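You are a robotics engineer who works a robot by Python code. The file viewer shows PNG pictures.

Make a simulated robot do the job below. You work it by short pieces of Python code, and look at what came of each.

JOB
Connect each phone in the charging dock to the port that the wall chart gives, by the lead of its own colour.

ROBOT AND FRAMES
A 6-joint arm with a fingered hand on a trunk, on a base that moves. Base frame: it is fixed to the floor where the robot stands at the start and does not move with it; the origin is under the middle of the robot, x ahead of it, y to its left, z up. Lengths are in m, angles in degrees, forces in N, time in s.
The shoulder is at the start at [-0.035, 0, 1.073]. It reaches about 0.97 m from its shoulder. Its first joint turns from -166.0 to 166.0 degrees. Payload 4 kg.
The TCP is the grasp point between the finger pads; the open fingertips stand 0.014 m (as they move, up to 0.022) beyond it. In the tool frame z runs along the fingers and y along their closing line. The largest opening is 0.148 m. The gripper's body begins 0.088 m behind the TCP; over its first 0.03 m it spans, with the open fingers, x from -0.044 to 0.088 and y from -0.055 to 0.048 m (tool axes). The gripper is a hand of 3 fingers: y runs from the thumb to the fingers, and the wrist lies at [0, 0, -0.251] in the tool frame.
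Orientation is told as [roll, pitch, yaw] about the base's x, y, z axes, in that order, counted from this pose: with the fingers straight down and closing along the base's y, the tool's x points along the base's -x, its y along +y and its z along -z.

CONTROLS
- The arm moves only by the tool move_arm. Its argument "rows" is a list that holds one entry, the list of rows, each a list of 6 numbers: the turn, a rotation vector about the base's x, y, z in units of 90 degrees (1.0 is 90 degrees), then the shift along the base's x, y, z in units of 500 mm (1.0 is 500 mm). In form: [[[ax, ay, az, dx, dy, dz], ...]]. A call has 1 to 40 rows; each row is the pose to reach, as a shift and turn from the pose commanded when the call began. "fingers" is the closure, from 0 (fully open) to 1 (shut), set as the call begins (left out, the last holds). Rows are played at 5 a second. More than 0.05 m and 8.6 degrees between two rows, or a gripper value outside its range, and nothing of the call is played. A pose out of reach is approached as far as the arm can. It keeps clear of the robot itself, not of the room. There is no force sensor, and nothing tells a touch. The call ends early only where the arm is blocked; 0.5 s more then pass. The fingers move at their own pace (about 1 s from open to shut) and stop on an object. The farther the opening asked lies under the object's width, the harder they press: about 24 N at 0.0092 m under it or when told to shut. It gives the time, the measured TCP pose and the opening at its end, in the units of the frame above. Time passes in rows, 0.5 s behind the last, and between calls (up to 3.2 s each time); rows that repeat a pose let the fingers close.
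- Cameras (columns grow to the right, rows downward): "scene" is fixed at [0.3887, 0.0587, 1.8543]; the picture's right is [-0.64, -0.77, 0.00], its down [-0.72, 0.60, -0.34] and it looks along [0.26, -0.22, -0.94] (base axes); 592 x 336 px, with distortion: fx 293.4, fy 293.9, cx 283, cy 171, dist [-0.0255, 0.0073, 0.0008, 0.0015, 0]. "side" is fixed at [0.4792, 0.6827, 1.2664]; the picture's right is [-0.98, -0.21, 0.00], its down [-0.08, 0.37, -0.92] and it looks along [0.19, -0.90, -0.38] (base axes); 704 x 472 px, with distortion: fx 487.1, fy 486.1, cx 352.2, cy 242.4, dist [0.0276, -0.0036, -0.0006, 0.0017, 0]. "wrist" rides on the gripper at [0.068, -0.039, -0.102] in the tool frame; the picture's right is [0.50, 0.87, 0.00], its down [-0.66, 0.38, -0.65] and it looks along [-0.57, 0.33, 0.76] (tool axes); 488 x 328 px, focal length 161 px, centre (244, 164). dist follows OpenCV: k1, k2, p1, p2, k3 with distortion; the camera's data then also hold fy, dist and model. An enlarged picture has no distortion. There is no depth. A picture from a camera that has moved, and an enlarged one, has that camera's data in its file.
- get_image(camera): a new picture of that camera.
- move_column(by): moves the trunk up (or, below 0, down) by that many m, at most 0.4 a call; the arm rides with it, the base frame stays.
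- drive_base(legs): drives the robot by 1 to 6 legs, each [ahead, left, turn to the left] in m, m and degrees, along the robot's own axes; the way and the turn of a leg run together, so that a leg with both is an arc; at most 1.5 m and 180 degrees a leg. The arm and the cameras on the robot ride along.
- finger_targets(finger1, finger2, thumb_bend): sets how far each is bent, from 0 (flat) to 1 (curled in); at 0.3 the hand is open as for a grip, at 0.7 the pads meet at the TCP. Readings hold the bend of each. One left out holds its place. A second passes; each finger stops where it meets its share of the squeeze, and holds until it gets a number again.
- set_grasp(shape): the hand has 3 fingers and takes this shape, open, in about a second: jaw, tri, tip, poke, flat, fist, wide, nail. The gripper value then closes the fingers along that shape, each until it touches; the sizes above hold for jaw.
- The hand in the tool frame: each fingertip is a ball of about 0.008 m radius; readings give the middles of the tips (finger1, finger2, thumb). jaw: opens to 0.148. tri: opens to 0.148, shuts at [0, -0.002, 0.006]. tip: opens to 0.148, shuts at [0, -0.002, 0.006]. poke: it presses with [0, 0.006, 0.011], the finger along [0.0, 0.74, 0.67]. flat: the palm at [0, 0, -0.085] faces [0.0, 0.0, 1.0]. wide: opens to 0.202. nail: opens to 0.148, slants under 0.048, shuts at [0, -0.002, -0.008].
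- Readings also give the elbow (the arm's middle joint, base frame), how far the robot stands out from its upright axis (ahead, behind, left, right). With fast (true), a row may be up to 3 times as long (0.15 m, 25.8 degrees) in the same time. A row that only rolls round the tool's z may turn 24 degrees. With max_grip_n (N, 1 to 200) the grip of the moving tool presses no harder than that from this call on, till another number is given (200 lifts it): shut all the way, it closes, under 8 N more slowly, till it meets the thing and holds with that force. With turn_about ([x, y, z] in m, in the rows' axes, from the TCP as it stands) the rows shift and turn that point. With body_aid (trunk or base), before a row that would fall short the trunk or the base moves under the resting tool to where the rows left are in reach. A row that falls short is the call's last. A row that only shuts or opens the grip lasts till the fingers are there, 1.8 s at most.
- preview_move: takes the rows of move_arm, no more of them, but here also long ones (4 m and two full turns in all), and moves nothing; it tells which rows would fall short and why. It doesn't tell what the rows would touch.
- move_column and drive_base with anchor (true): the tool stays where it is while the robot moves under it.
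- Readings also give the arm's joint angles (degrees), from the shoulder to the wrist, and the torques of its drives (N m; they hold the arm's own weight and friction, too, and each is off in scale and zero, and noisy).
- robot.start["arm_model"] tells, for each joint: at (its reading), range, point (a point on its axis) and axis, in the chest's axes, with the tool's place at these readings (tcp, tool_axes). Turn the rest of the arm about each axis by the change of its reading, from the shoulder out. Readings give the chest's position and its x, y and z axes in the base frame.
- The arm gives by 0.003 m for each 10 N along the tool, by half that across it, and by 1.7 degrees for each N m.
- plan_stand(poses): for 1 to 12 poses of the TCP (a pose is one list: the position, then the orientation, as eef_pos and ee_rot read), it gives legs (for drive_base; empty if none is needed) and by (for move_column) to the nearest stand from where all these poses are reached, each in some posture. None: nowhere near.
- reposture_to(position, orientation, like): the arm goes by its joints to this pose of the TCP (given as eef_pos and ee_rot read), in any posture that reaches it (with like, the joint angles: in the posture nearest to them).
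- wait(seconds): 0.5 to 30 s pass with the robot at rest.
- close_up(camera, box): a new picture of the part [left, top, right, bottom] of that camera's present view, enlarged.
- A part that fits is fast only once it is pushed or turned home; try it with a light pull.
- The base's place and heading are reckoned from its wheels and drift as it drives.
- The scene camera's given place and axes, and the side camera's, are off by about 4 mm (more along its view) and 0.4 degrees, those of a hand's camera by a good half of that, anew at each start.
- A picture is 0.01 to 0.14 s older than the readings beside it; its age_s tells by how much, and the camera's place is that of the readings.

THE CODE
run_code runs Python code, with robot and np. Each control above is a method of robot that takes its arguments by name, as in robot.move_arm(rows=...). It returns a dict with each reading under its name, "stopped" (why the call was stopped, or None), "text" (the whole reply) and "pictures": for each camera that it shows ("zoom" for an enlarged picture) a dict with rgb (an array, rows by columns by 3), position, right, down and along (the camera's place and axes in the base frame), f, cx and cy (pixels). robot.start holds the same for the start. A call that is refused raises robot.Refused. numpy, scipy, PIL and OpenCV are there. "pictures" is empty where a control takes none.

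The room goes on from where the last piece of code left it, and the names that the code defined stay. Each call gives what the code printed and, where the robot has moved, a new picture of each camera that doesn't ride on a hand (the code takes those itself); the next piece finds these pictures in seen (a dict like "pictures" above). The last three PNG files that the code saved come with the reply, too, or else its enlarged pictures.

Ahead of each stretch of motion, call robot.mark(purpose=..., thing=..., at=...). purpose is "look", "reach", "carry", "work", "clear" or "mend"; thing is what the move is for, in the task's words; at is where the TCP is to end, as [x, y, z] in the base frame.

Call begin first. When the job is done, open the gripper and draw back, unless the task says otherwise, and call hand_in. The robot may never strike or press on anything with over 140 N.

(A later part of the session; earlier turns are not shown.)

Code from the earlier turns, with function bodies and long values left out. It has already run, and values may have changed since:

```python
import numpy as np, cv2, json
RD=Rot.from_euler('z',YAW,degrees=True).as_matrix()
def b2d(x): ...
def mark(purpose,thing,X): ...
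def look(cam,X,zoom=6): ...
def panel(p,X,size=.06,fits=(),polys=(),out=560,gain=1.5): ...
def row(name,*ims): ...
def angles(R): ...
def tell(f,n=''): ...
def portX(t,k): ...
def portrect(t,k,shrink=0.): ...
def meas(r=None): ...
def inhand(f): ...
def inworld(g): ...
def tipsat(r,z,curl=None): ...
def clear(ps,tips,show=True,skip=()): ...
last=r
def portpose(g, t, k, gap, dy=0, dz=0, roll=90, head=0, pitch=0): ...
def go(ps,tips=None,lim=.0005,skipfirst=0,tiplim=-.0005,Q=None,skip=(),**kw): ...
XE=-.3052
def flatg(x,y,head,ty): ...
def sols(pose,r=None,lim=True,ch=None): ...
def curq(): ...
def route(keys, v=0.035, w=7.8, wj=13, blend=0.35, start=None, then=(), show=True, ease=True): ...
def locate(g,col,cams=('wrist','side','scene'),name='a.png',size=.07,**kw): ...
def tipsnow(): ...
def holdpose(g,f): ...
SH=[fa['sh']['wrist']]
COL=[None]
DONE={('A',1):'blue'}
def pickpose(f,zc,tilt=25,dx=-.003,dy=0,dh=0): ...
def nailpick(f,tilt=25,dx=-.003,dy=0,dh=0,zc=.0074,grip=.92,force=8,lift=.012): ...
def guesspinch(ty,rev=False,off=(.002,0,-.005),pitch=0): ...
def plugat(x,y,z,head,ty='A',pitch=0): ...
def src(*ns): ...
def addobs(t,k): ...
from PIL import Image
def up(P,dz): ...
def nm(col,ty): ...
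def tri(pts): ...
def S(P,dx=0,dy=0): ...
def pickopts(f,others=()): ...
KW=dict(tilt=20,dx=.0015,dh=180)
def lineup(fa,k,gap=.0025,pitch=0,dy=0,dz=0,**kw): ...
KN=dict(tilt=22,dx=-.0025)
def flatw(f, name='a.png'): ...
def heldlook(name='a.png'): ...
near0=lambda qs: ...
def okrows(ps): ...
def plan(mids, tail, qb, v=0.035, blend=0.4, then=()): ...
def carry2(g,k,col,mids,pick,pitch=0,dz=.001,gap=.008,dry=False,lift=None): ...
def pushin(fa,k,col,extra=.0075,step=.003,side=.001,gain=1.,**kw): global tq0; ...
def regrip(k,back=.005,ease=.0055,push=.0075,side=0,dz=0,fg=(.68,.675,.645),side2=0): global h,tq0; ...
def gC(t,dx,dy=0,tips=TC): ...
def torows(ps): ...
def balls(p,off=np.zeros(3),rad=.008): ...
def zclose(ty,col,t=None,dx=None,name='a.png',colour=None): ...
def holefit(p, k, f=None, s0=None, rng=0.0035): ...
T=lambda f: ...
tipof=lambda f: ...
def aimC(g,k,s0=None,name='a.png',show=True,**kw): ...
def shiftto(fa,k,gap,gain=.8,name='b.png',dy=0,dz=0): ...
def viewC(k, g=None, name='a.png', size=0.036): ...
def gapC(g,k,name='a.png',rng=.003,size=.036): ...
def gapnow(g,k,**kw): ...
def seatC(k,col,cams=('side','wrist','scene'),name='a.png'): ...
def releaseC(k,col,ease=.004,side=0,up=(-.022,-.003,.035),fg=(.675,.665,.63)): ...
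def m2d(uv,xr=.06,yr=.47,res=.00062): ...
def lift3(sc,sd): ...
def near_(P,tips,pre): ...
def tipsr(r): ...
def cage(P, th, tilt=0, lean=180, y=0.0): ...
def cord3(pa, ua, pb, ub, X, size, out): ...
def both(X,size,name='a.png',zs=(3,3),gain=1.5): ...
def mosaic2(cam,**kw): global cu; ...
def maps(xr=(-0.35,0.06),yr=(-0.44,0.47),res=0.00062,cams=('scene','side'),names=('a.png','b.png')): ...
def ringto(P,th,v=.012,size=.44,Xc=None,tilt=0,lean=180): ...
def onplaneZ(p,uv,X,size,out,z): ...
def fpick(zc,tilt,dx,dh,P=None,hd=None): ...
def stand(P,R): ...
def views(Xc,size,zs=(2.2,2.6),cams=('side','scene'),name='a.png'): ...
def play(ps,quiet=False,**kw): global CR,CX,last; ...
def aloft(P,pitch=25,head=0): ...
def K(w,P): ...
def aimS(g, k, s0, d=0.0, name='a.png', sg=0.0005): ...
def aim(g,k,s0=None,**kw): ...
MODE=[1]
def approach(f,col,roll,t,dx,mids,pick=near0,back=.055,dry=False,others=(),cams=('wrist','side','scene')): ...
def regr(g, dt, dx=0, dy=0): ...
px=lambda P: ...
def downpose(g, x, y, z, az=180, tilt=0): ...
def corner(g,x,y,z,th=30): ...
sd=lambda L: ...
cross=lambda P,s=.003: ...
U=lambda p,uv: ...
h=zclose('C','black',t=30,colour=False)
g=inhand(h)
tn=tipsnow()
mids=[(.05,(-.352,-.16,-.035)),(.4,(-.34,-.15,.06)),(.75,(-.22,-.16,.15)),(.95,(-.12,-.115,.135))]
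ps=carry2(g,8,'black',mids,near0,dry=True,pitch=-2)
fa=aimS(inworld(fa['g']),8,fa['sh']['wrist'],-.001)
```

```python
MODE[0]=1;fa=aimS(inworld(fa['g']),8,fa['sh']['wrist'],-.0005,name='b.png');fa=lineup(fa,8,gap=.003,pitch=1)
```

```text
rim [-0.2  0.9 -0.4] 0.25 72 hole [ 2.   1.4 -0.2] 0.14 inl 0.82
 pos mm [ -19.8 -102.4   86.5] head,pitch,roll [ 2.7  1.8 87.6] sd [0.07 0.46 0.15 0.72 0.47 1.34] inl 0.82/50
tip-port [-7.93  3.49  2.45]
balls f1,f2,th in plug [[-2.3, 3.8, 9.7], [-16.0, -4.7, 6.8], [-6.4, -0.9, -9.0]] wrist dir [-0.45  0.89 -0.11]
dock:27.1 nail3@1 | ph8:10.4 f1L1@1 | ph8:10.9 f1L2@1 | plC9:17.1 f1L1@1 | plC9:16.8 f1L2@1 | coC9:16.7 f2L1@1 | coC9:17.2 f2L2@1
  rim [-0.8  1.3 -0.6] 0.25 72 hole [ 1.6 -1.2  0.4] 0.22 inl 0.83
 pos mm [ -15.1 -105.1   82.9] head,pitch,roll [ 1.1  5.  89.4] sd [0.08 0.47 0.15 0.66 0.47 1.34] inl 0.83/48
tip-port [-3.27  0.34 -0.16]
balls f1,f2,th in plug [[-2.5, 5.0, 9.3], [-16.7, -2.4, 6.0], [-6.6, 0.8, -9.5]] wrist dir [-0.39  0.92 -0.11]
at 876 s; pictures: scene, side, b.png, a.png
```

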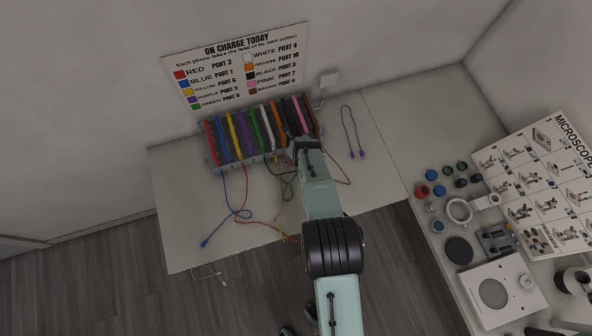

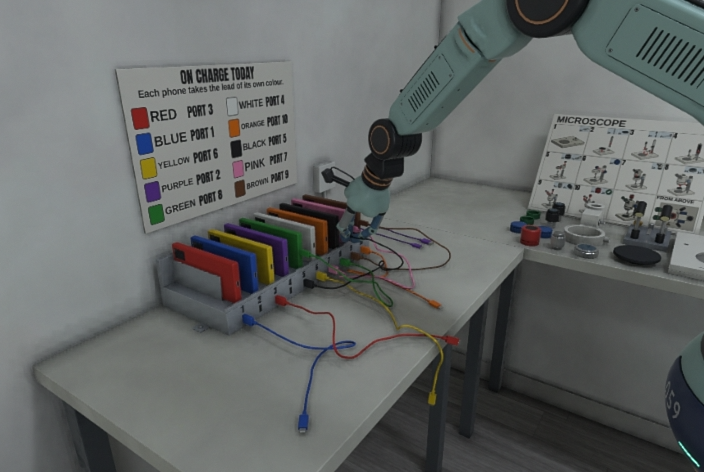

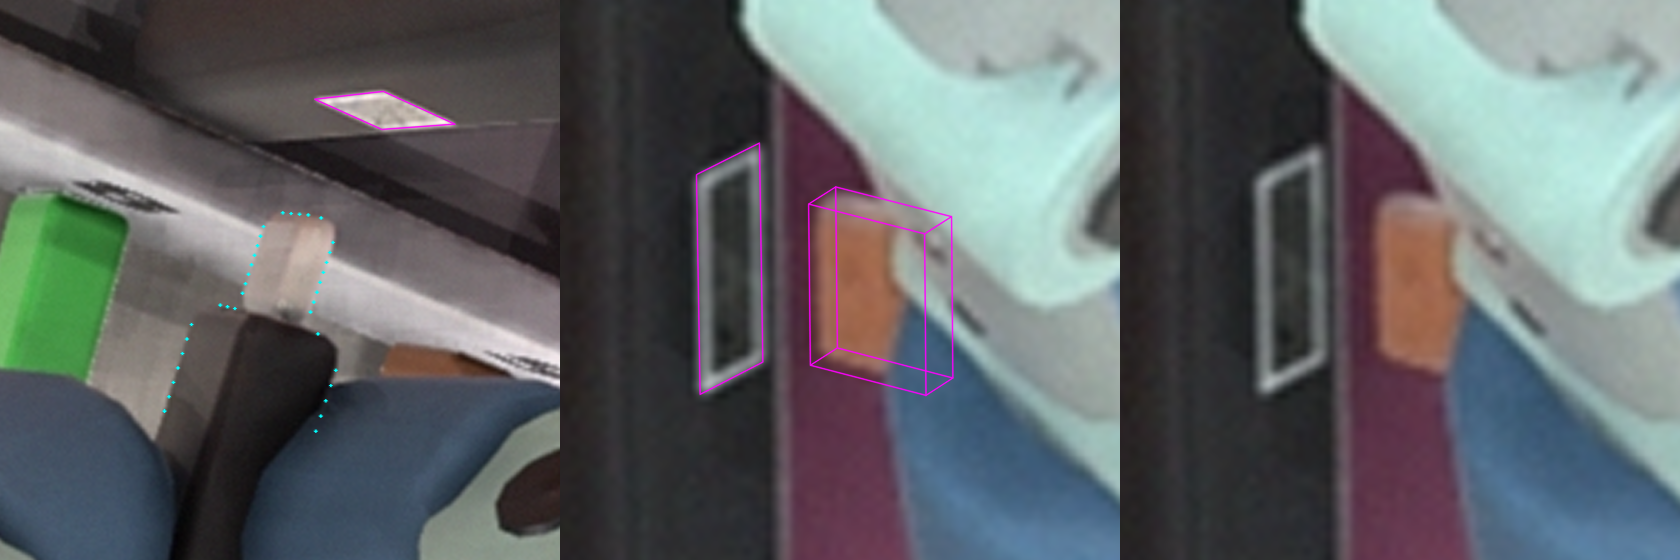

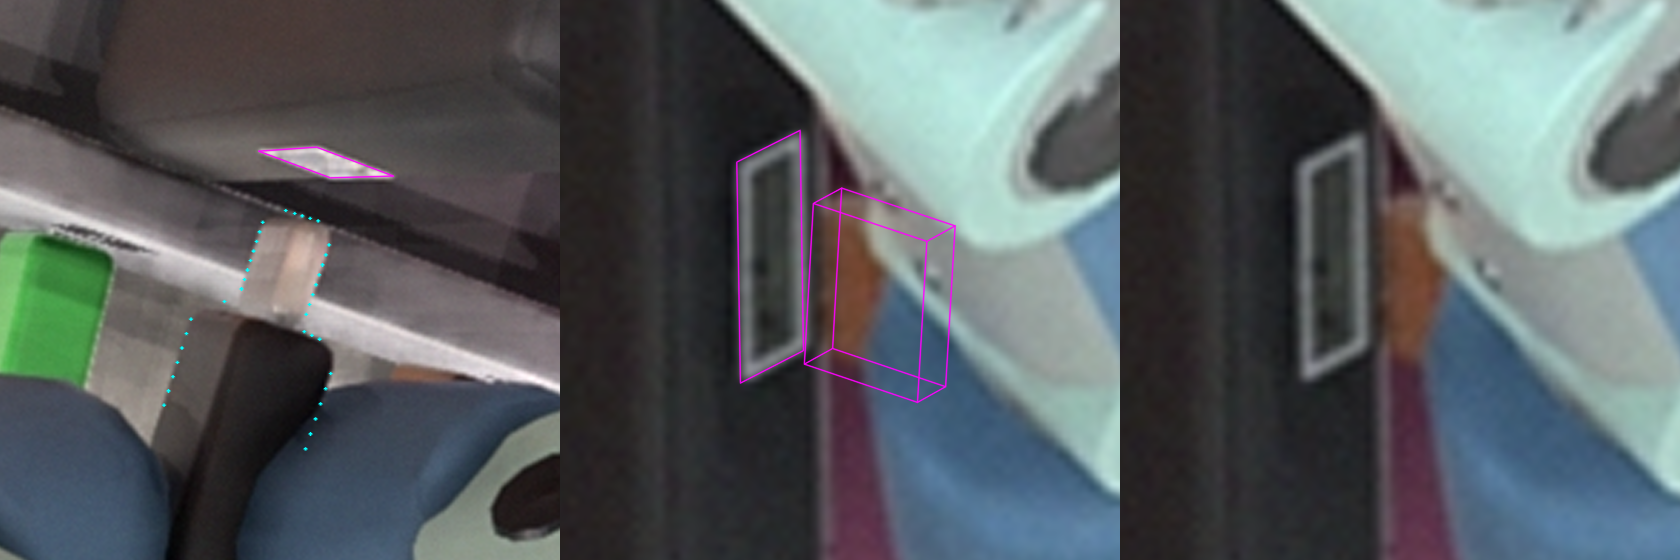

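```python
fa=dict(fa,X=fa['X']-RD[:,0]*.0004)
h=pushin(fa,8,'black',extra=.0075,side=.005,gain=.65,step=.0025)
```

```text
t 878.3  D [  -8.6 -112.5   90.5] read-cmd [-7.9  1.9 -0.4] bend [0.69, 0.67, 0.7] tips [[7.2, 5.6, 6.2], [-9.3, 7.7, 7.1], [-0.2, -9.8, 7.3]] F [-15.3   4.1  -1.1]
  rim weak 0 4
tip-port [ 2.4 -0.9  0.1] [-17.1   0.3  89.5] shift [-6.1  1.3 -0.6] inl 0.73/15 rim 0.00/4 best [(4.3, 16, 1.82), (4.8, 16, 1.78), (2.4, -16, 1.73)]
balls f1,f2,th in plug [[7.5, 3.4, 16.1], [-6.1, -5.2, 20.4], [-0.7, -1.6, 1.8]] wrist dir [-0.47  0.88  0.04]
balls f1,f2,th in plug [[7.5, 3.4, 16.1], [-6.1, -5.2, 20.4], [-0.7, -1.6, 1.8]] wrist dir [-0.47  0.88  0.04]
at 878 s; pictures: scene, side, a.png
```

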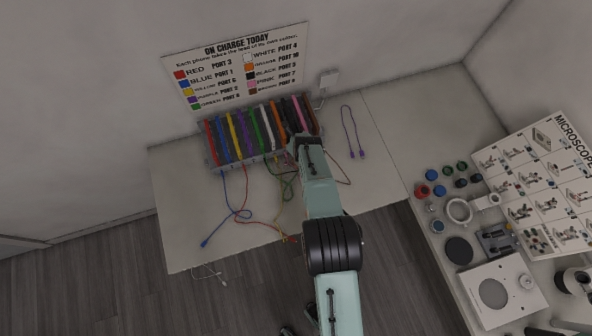

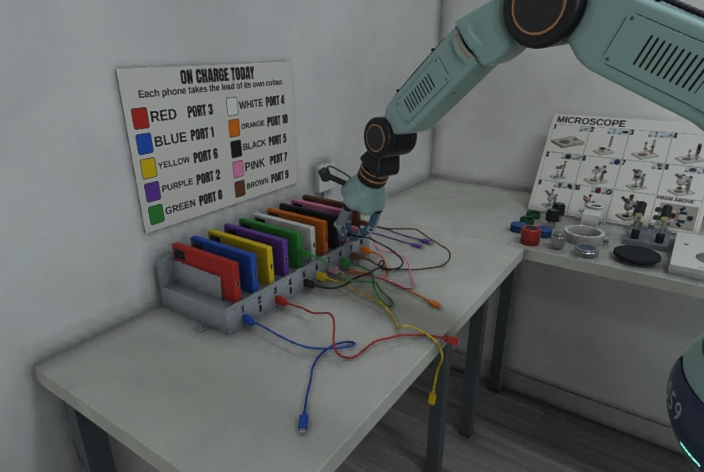

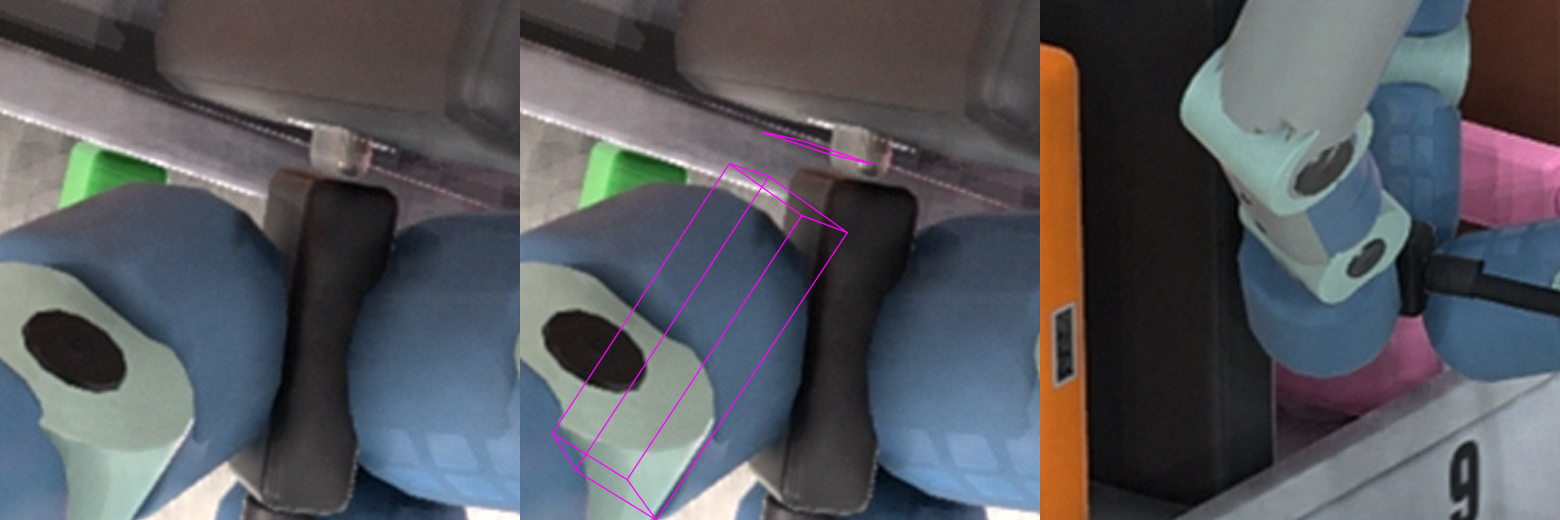

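```python
X0,R0c=meas();SH[0]=RD@np.array([-.0065,.0025,-.0005])
play([(X0+RD@np.array([0,.0015,0]),R0c),(X0+RD@np.array([0,.003,0]),R0c)]);viewC(8)
```

```text
t 879.2  D [  -8.6 -109.5   90.5] read-cmd [-4.7  1.9 -1.3] bend [0.69, 0.67, 0.69] tips [[7.2, 5.6, 6.2], [-9.2, 6.7, 6.9], [-0.4, -11.4, 6.9]] F [-7.4  0.7 -2.6]
at 879 s; pictures: scene, side, a.png
```

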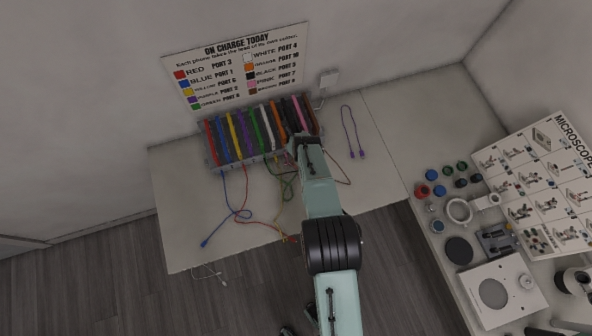

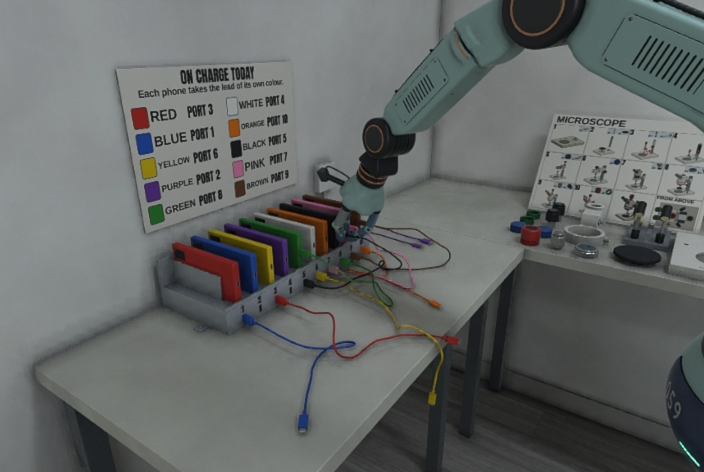

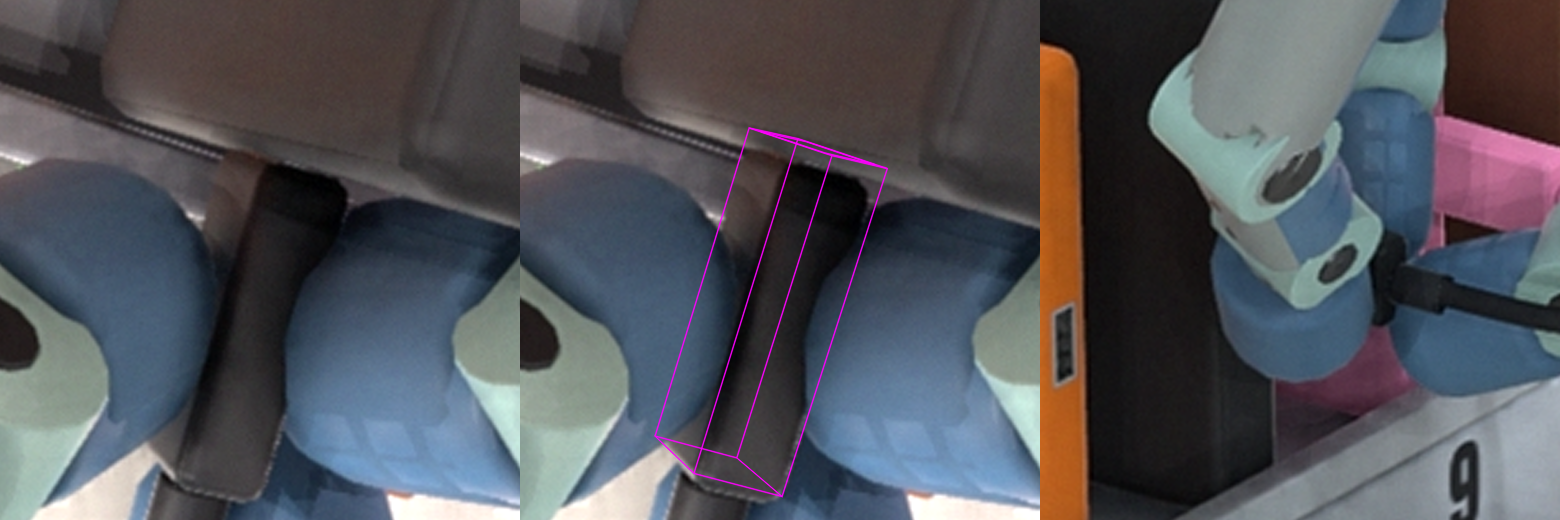

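```python
Image.open('a.png').save('b.png');X0,R0c=meas();play([(X0+RD@np.array([.002,-.0003,0]),R0c)]);viewC(8)
```

```text
t 879.6  D [  -6.6 -109.8   90.5] read-cmd [-6.2  3.4 -0.7] bend [0.69, 0.67, 0.7] tips [[6.9, 7.6, 6.3], [-8.8, 8.4, 6.9], [0.5, -8.8, 7.8]] F [-12.    3.6  -0.7]
at 880 s; pictures: scene, side, b.png, a.png
```

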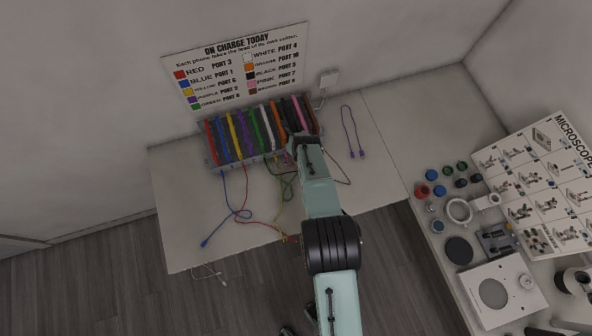

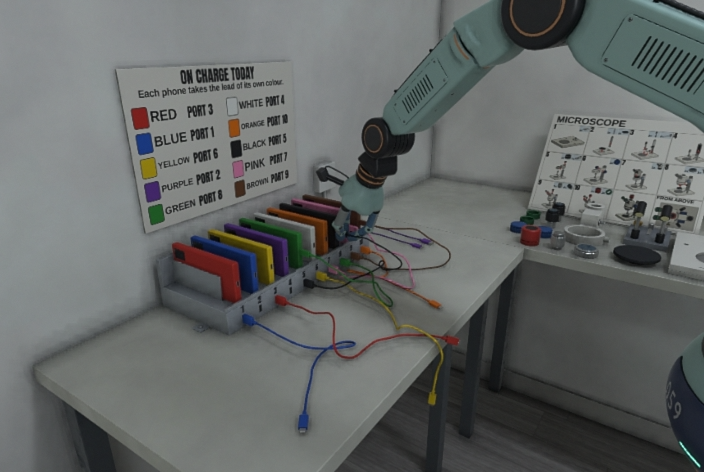

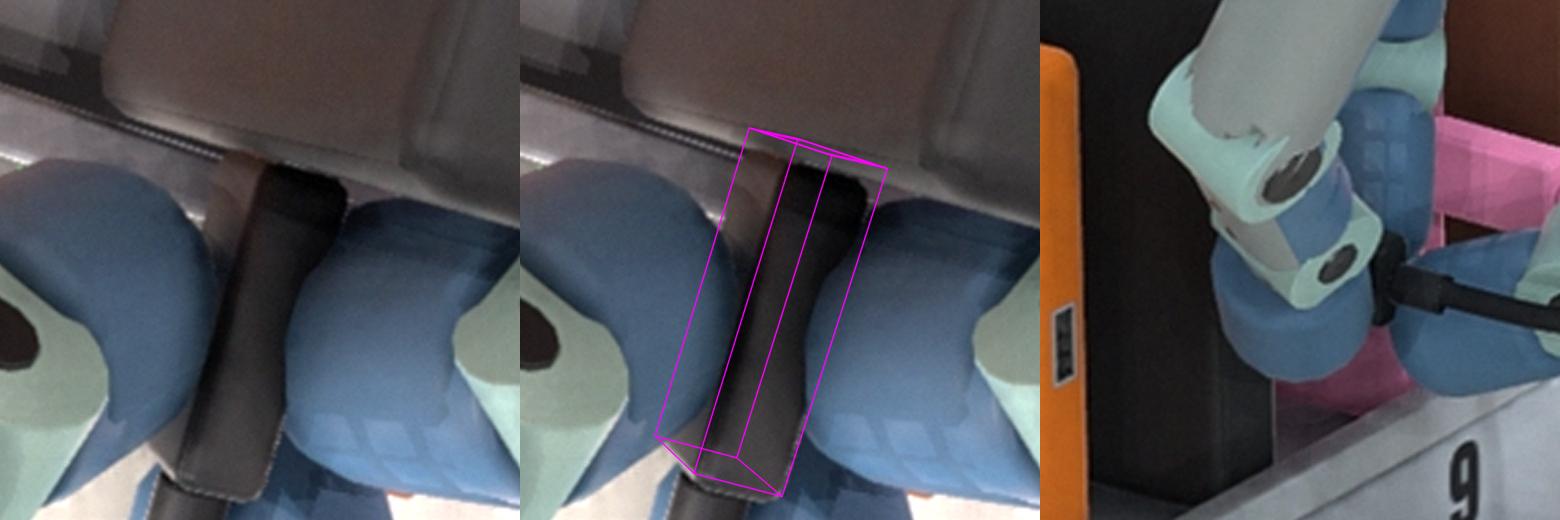

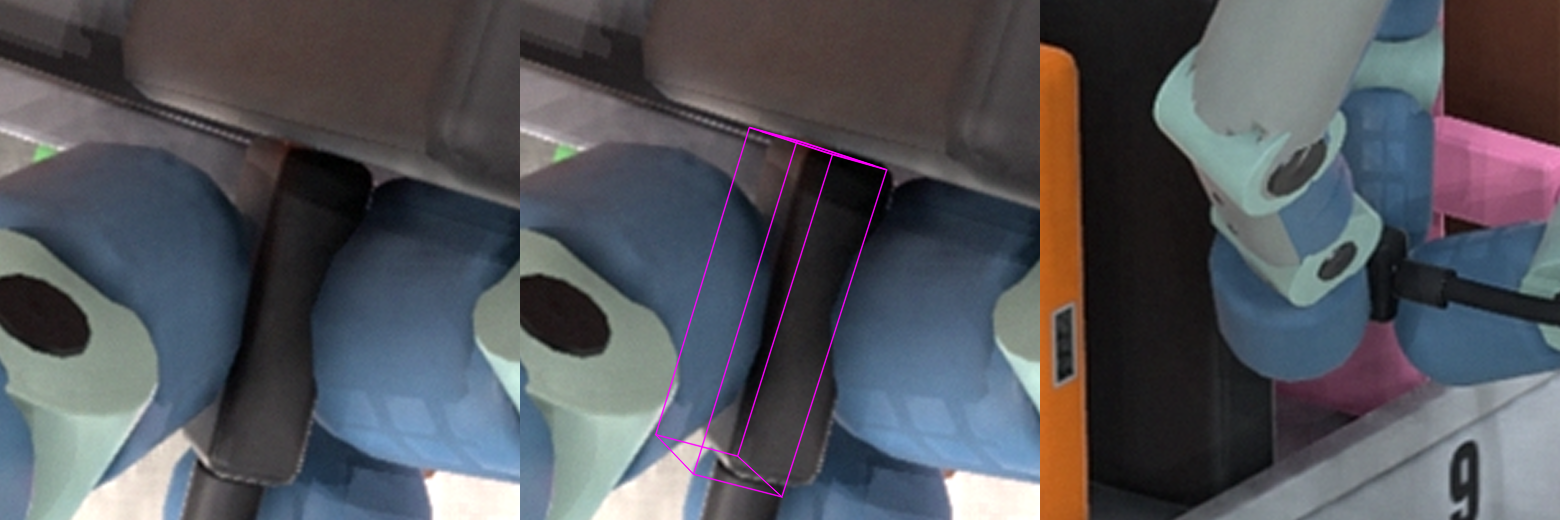

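```python
fs=releaseC(8,'black',ease=.0055,side=.003);DONE[('C',8)]='black';addobs('C',8);Image.open('a.png').save('c.png');maps()
```

```text
dock:23.1 nail3@0 | ph8:3.8 f1L1@0 | ph8:2.4 f1L2@0 | plC9:18.2 f1L1@0 | plC9:17.0 f1L2@0 | coC9:14.1 f2L1@1 | coC9:14.6 f2L2@1
seat C 8 depth 6.8 of 6.4 [-0.6 -0.3] [-4.4 -1.6 89.8] inl 0.82/49
at 883 s; pictures: scene, side, c.png, a.png, b.png
```

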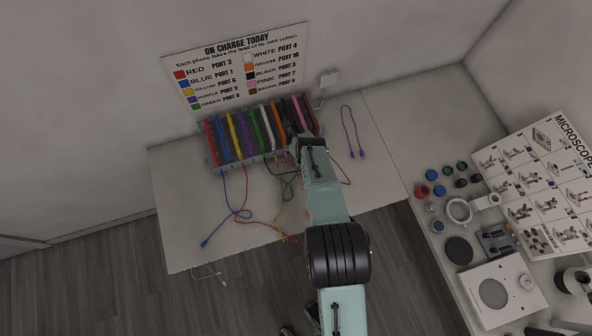

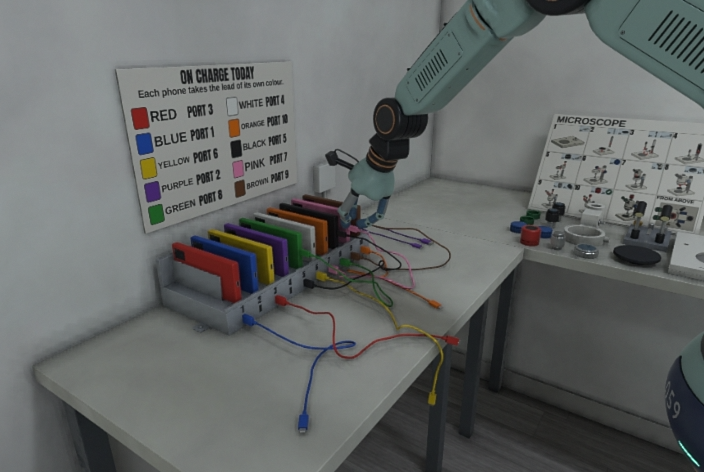

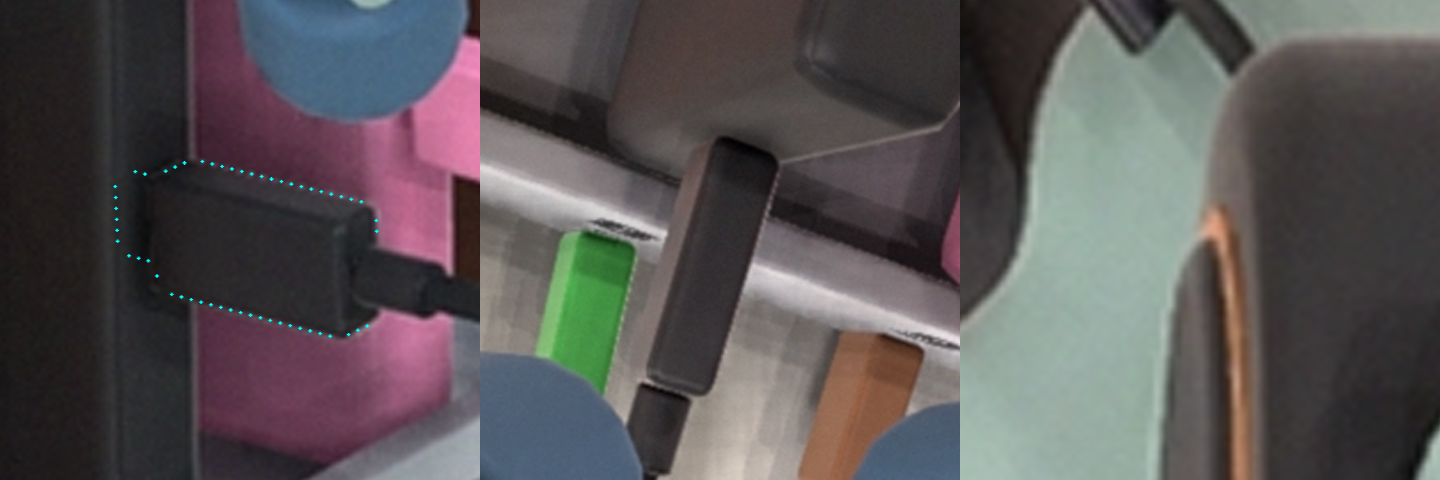

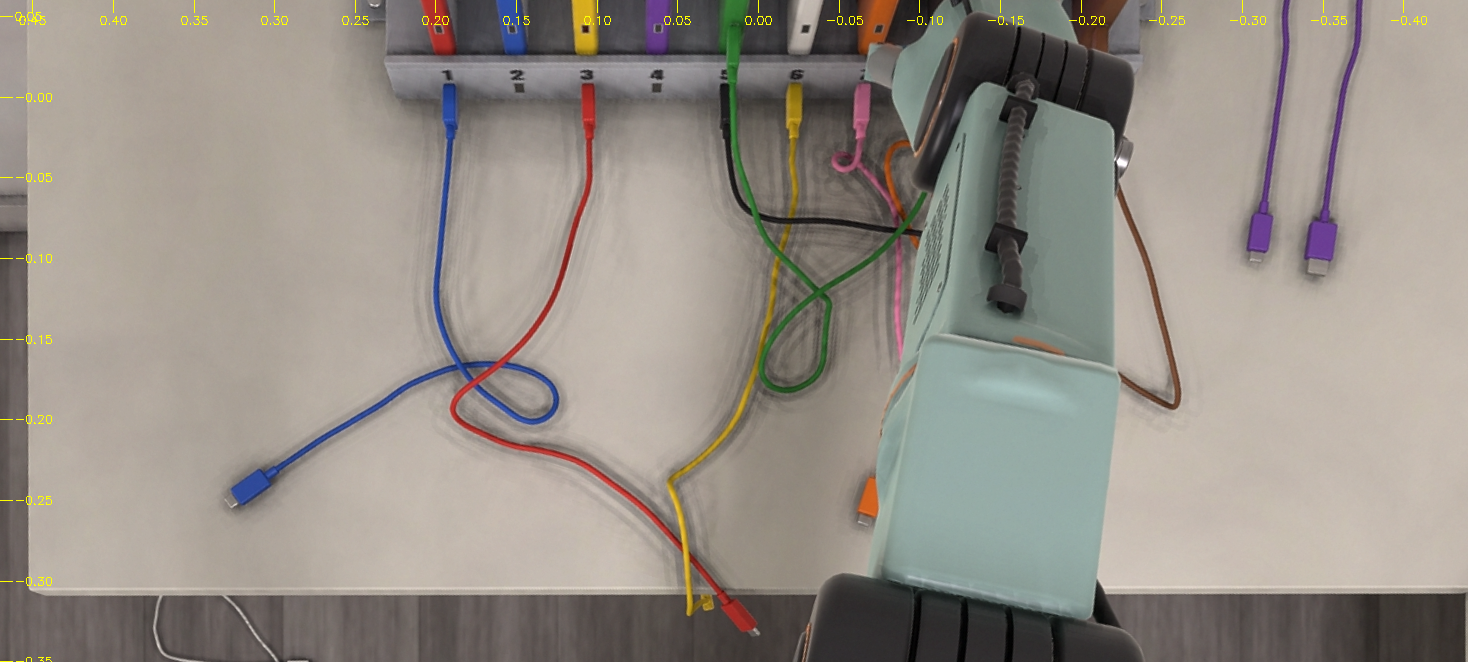

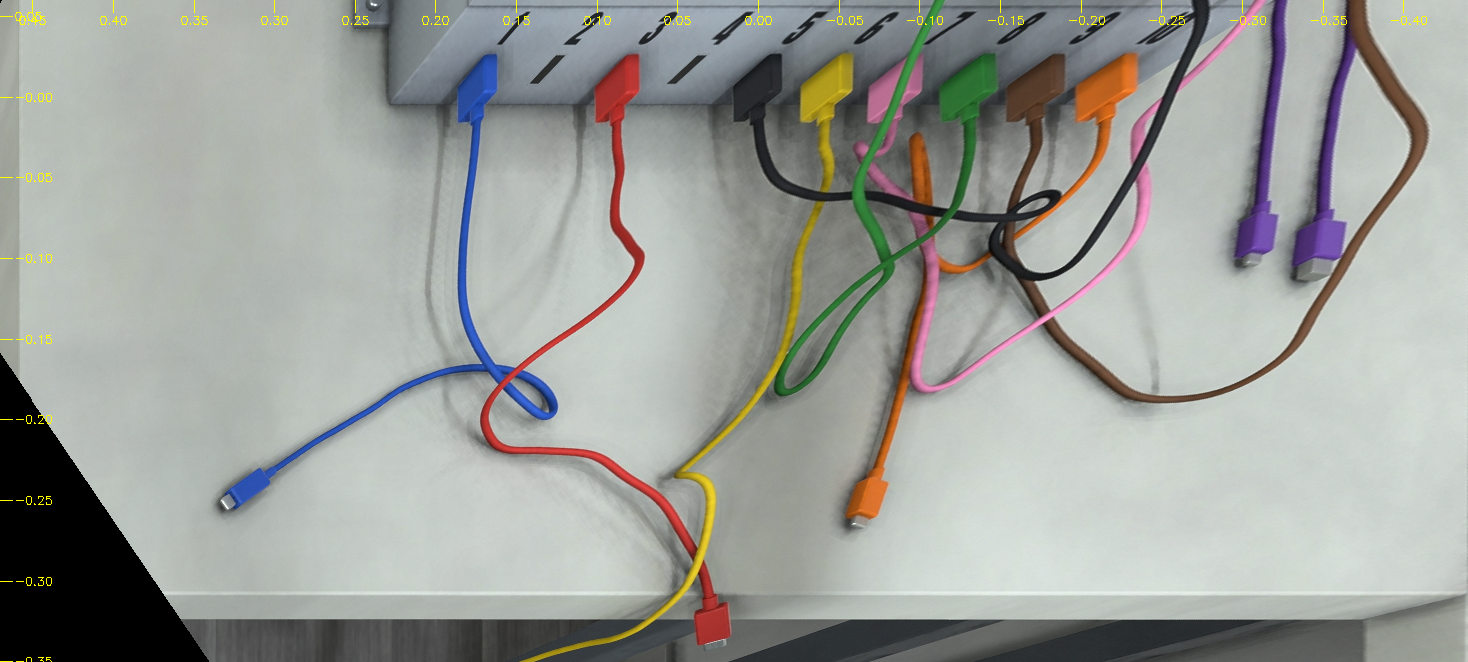

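```python
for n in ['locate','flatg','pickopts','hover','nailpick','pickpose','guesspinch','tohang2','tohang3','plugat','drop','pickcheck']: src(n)
print(KW,KN)
f=locate(flatg(-.249,-.068,160,'C'),'orange',('side','wrist'))
```

```text
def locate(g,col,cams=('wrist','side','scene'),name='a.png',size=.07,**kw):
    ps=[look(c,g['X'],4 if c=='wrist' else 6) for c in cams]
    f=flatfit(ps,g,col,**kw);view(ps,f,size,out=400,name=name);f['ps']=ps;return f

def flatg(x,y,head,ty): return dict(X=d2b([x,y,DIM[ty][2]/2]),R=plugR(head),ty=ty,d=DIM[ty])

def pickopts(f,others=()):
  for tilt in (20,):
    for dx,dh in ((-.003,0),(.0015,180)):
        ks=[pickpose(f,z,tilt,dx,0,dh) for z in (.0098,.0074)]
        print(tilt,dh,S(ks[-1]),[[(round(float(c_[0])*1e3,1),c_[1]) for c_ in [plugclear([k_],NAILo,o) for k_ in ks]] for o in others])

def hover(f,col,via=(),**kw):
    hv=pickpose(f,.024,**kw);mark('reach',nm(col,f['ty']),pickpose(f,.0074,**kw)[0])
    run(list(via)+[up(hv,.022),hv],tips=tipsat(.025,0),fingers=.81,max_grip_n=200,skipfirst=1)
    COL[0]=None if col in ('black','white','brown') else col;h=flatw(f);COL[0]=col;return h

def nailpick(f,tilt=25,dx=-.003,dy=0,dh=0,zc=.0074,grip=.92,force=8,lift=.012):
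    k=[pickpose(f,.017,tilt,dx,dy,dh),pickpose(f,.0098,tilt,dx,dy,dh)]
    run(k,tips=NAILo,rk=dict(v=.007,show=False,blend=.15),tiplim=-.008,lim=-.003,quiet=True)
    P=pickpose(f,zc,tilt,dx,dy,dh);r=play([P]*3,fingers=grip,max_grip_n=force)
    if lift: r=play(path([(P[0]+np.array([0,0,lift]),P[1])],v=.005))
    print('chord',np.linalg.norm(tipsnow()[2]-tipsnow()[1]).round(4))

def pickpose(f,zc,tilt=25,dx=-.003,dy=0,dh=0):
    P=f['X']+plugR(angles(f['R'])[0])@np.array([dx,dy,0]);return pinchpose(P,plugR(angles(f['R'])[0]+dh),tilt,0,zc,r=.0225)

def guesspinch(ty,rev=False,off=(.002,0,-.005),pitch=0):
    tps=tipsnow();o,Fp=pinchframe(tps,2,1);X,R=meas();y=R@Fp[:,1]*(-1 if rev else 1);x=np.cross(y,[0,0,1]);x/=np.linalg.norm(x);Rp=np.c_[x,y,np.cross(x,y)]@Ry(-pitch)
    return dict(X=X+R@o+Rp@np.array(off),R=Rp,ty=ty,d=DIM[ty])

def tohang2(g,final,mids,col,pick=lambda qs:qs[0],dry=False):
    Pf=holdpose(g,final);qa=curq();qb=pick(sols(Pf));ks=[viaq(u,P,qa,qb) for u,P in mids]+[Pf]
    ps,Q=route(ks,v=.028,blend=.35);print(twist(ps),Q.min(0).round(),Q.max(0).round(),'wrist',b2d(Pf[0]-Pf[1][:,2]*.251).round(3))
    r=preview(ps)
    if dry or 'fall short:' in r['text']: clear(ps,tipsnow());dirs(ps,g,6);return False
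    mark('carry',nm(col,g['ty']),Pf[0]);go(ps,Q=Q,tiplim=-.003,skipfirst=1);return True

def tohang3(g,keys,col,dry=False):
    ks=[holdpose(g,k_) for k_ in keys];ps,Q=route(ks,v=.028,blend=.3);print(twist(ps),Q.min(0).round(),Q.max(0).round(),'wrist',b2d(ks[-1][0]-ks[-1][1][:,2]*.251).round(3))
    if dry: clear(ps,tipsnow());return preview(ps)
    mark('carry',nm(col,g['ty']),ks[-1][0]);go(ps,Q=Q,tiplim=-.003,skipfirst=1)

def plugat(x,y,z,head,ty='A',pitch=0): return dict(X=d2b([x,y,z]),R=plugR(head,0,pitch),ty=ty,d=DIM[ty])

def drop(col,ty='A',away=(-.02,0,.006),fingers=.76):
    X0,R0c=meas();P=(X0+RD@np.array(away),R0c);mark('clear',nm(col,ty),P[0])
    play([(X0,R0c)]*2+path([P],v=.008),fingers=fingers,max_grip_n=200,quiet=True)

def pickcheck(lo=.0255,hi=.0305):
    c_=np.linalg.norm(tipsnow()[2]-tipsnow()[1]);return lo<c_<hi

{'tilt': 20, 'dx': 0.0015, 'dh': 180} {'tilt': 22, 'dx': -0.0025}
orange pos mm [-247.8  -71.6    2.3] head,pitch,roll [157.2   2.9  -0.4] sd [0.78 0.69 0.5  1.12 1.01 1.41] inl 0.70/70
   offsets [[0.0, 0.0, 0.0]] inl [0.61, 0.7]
at 883 s; pictures: a.png
```

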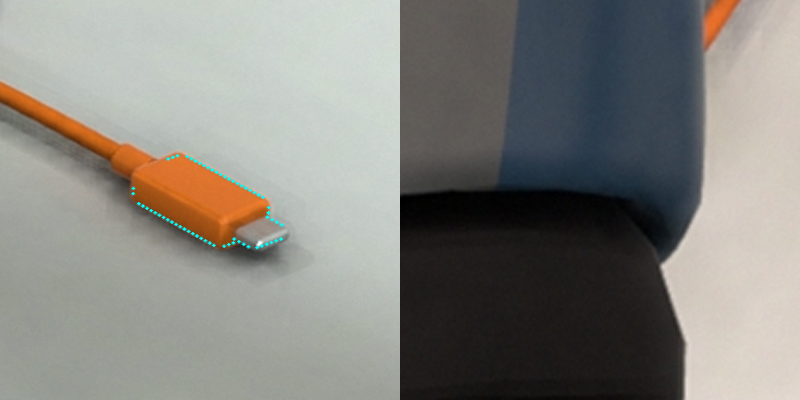

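```python
fo=f
row('a.png',*[panel(look('wrist',portX('A',k),6),portX('A',k)-RD[:,0]*.008,.04,out=420,gain=1.9) for k in (6,7,8,9)])
row('b.png',*[panel(look('side',portX('A',k),6),portX('A',k)-RD[:,0]*.008,.04,[],[portrect('A',k)],out=420,gain=1.7) for k in (6,7,8,9)])
row('c.png',*[panel(look('scene',portX('A',k),6),portX('A',k)-RD[:,0]*.008,.04,[],[portrect('A',k)],out=420,gain=1.7) for k in (1,3,6,7)])
```

```text
at 883 s; pictures: a.png, b.png, c.png
```

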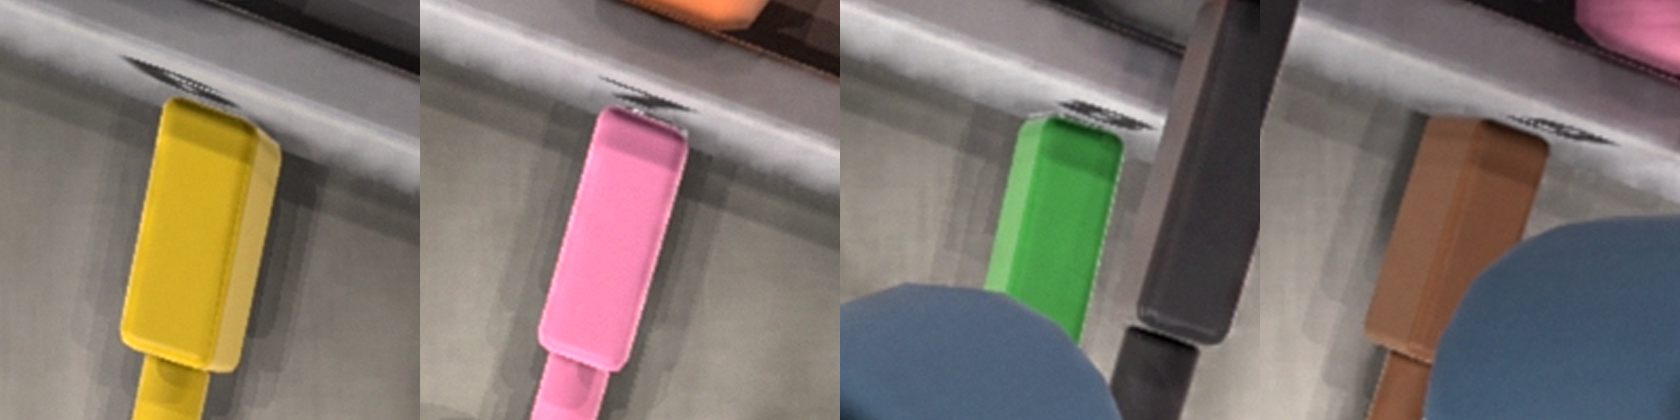

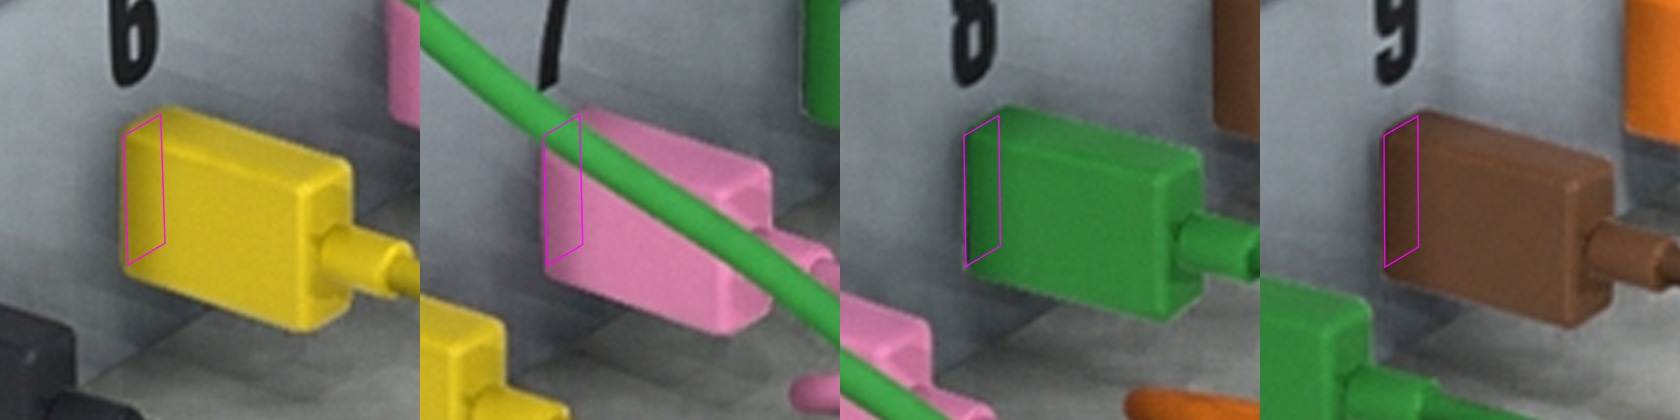

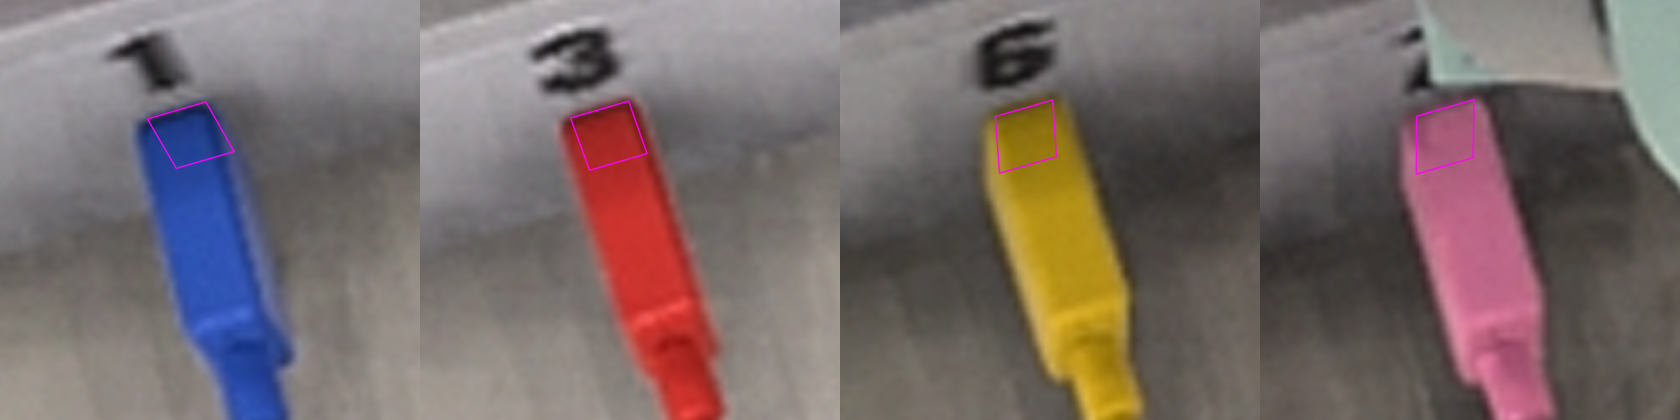

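```python
f=fo;pickopts(f);print(curq().round(),[k for k in last if 'shape' in k or 'grasp' in k],last.get('shape'),last['text'][:600])
hv=pickpose(f,.024,**KW);print(S(hv),b2d(hv[0]-hv[1][:,2]*.251))
```

```text
20 0 [[36, 56, 84, 8, 55, -117]] []
20 180 [[33, 44, 117, 10, -6, 62]] []
[34. 47. 81.  8. 19. 80.] ['shape'] fingers t: 882.7
eef_pos: [0.6764, -0.2769, 0.9249]
ee_rot: [2.9, 28.8, 150.4]
opening: 0.0157
shape: fingers
bend: [0.67, 0.66, 0.63]
fingertips: [[0.0105, 0.007, 0.0061], [-0.0123, 0.0083, 0.0063], [-0.0002, -0.0217, 0.0064]]
joint angles: [34.3, 46.9, 0.0, 80.5, 7.8, 18.9, 79.9]
joint torques: [1.24, -23.44, -0.44, -6.93, -0.09, -0.43, 0.07]
elbow: [0.3518, -0.0396, 1.3492]
joints allow a turn about the tool's z of: [90.0, -250.0]
trunk travel left (down, up): [-0.296, 0.021]
robot x, y, heading: [0.0995, 0.1329, -0.5]
stands out: [0.632, 0.26, 0.362, 0.447]
chest position: [0.0552, 0.1337, 1.1525]
[[33, 42, 118, 14, -4, 58]] [-0.316  -0.0429  0.2562]
at 883 s; pictures: none, as the robot has not moved
```

```python
qb=near0(sols(hv));ps,Q=plan([(.1,(-.085,-.10,.15)),(.7,(-.22,-.07,.11))],[up(hv,.022),hv],qb,v=.04)
mark('reach',nm('orange','C'),pickpose(f,.0074,**KW)[0]);go(ps,Q=Q,tips=tipsat(.025,0),fingers=.81,max_grip_n=200,skipfirst=1);print(last['shape'])
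COL[0]='orange';f=flatw(f)
```

```text
rows 11 variant 0 7.8 from [ 8. 19. 80.] to [14. -4. 58.] twist (19, 19) q3 119.0
table:15.1 f3L1@9 | table:3.7 nail3@9
t 885.2  D [-236.9  -76.2   20.3] read-cmd [-0.3  1.5 -1.5] bend [0.68, 0.68, 0.56] tips [[18.6, 10.7, -8.3], [-19.3, 11.5, -8.7], [-0.2, -21.9, -7.4]] F [-0.8  2.4  9.2]
nail
 pos mm [-247.9  -72.3    2.5] head,pitch,roll [159.6   2.8  -0.7] sd [0.14 0.18 0.29 1.68 1.56 0.94] inl 0.65/66
score 3.19 (1.40) moved [-0.1 -0.8  0.2]
at 885 s; pictures: scene, side, a.png
```

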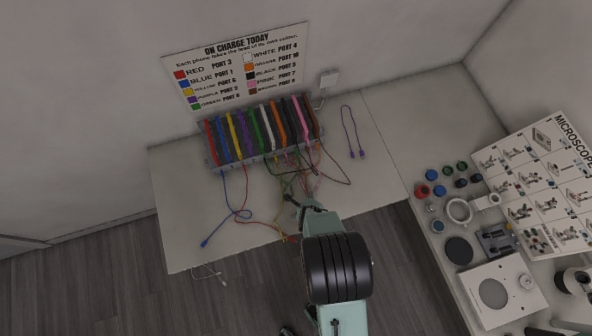

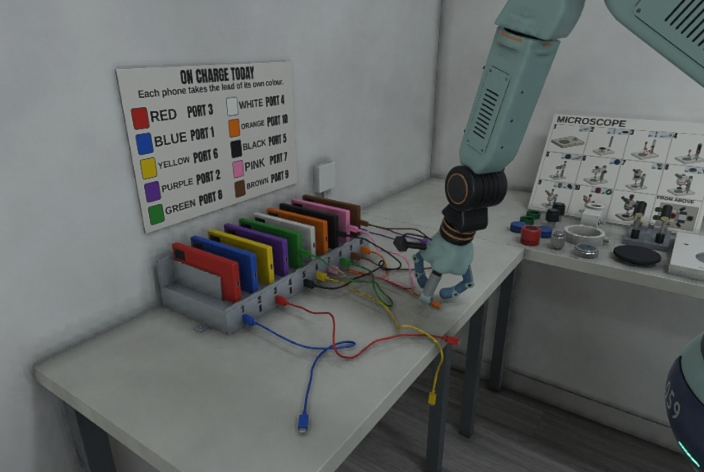

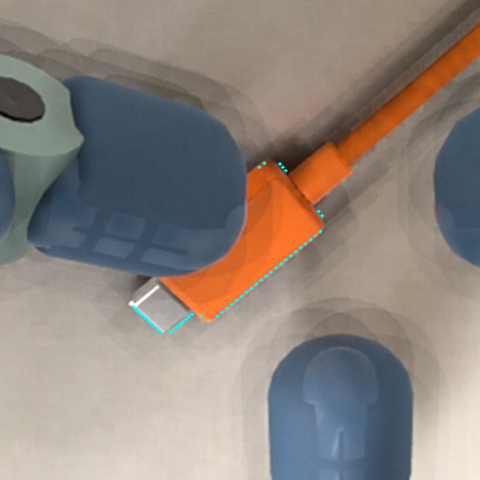

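```python
nailpick(f,**KW);heldlook()
```

```text
table:5.4 f3L1@3 | table:-0.9 nail3@3
t 887.5  D [-236.9  -76.5    3.7] read-cmd [-0.7  1.9 -0.8] bend [0.72, 0.72, 0.59] tips [[12.0, 7.6, -8.9], [-12.8, 7.4, -10.0], [0.2, -15.3, -8.7]] F [-1.9  1.1 10.7]
t 888.8  D [-236.9  -76.5   15.7] read-cmd [-1.6  1.6  0. ] bend [0.73, 0.71, 0.6] tips [[9.7, 5.5, -10.5], [-12.8, 8.7, -8.1], [-0.4, -14.7, -8.0]] F [-2.4  1.5 12.2]
chord 0.0265
at 889 s; pictures: scene, side, a.png
```

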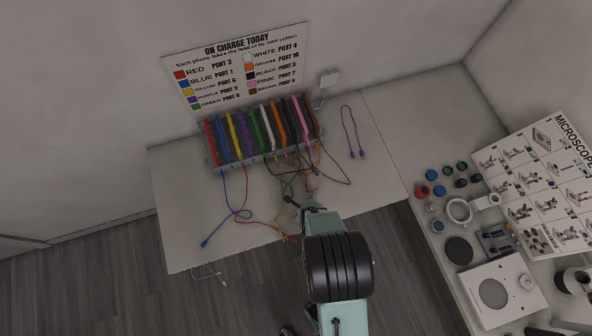

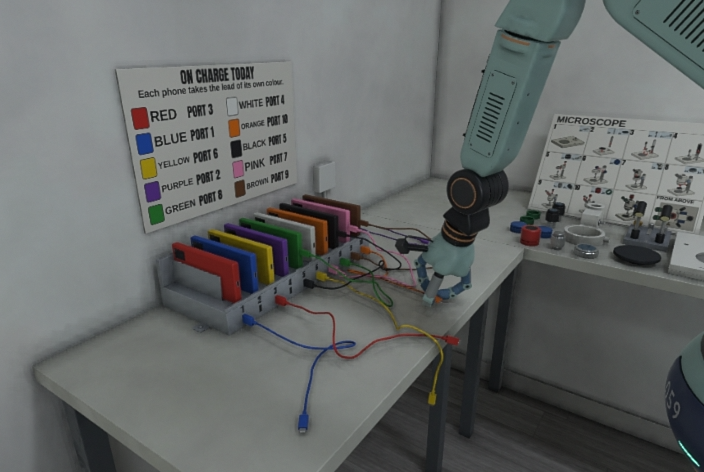

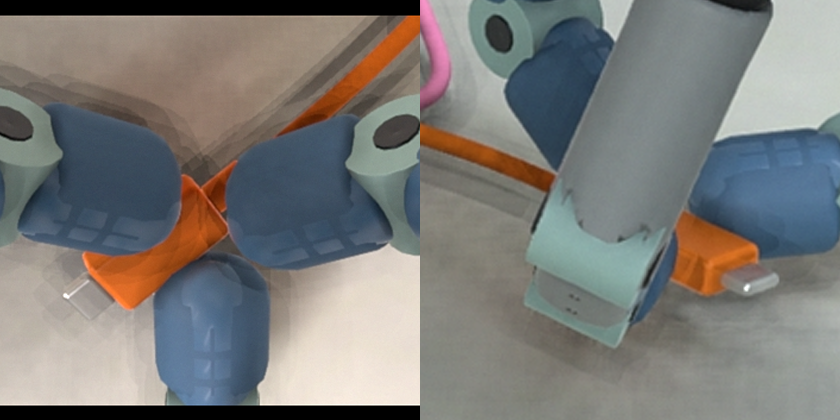

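```python
g=inhand(guesspinch('C',True,(0,0,-.007)));w=inworld(g);tell(w) if 'inl' in w else print(b2d(w['X']),angles(w['R']))
ks=[holdpose(g,plugat(-.30,-.10,.025,170,'C')),holdpose(g,plugat(-.35,-.13,.018,180,'C',-10))];ps,Q=route(ks,v=.022,blend=.3);print(okrows(ps))
Pf=holdpose(g,plugat(XE-.052,-.145,-.08,185,'C',-40));print(S(Pf));clear([Pf],tipsnow())
assert okrows(ps);mark('carry',nm('orange','C'),Pf[0]);go(ps,Q=Q,tiplim=-.003,skipfirst=1)
views([-.15,-.12,.02],.34,zs=(2.8,2.8))
```

```text
[-0.2461 -0.0739  0.0138] [161.4407  -0.       0.9147]
rows 8 keys [[0, -5, 70], [-36, -12, 90], [-36, -34, 68]] later []
True
[[67, 77, 125, 134, 81, -133], [67, 77, 125, -46, -81, 47]]

table:18.7 f3L1@0 | table:13.2 nail3@0
t 890.9  D [-340.9 -129.5   21.5] read-cmd [-1.   1.2  0.1] bend [0.73, 0.72, 0.6] tips [[9.7, 5.5, -10.5], [-12.6, 8.9, -7.4], [-0.4, -14.7, -8.0]] F [-0.1 -3.   5.4]
at 891 s; pictures: scene, side, a.png
```

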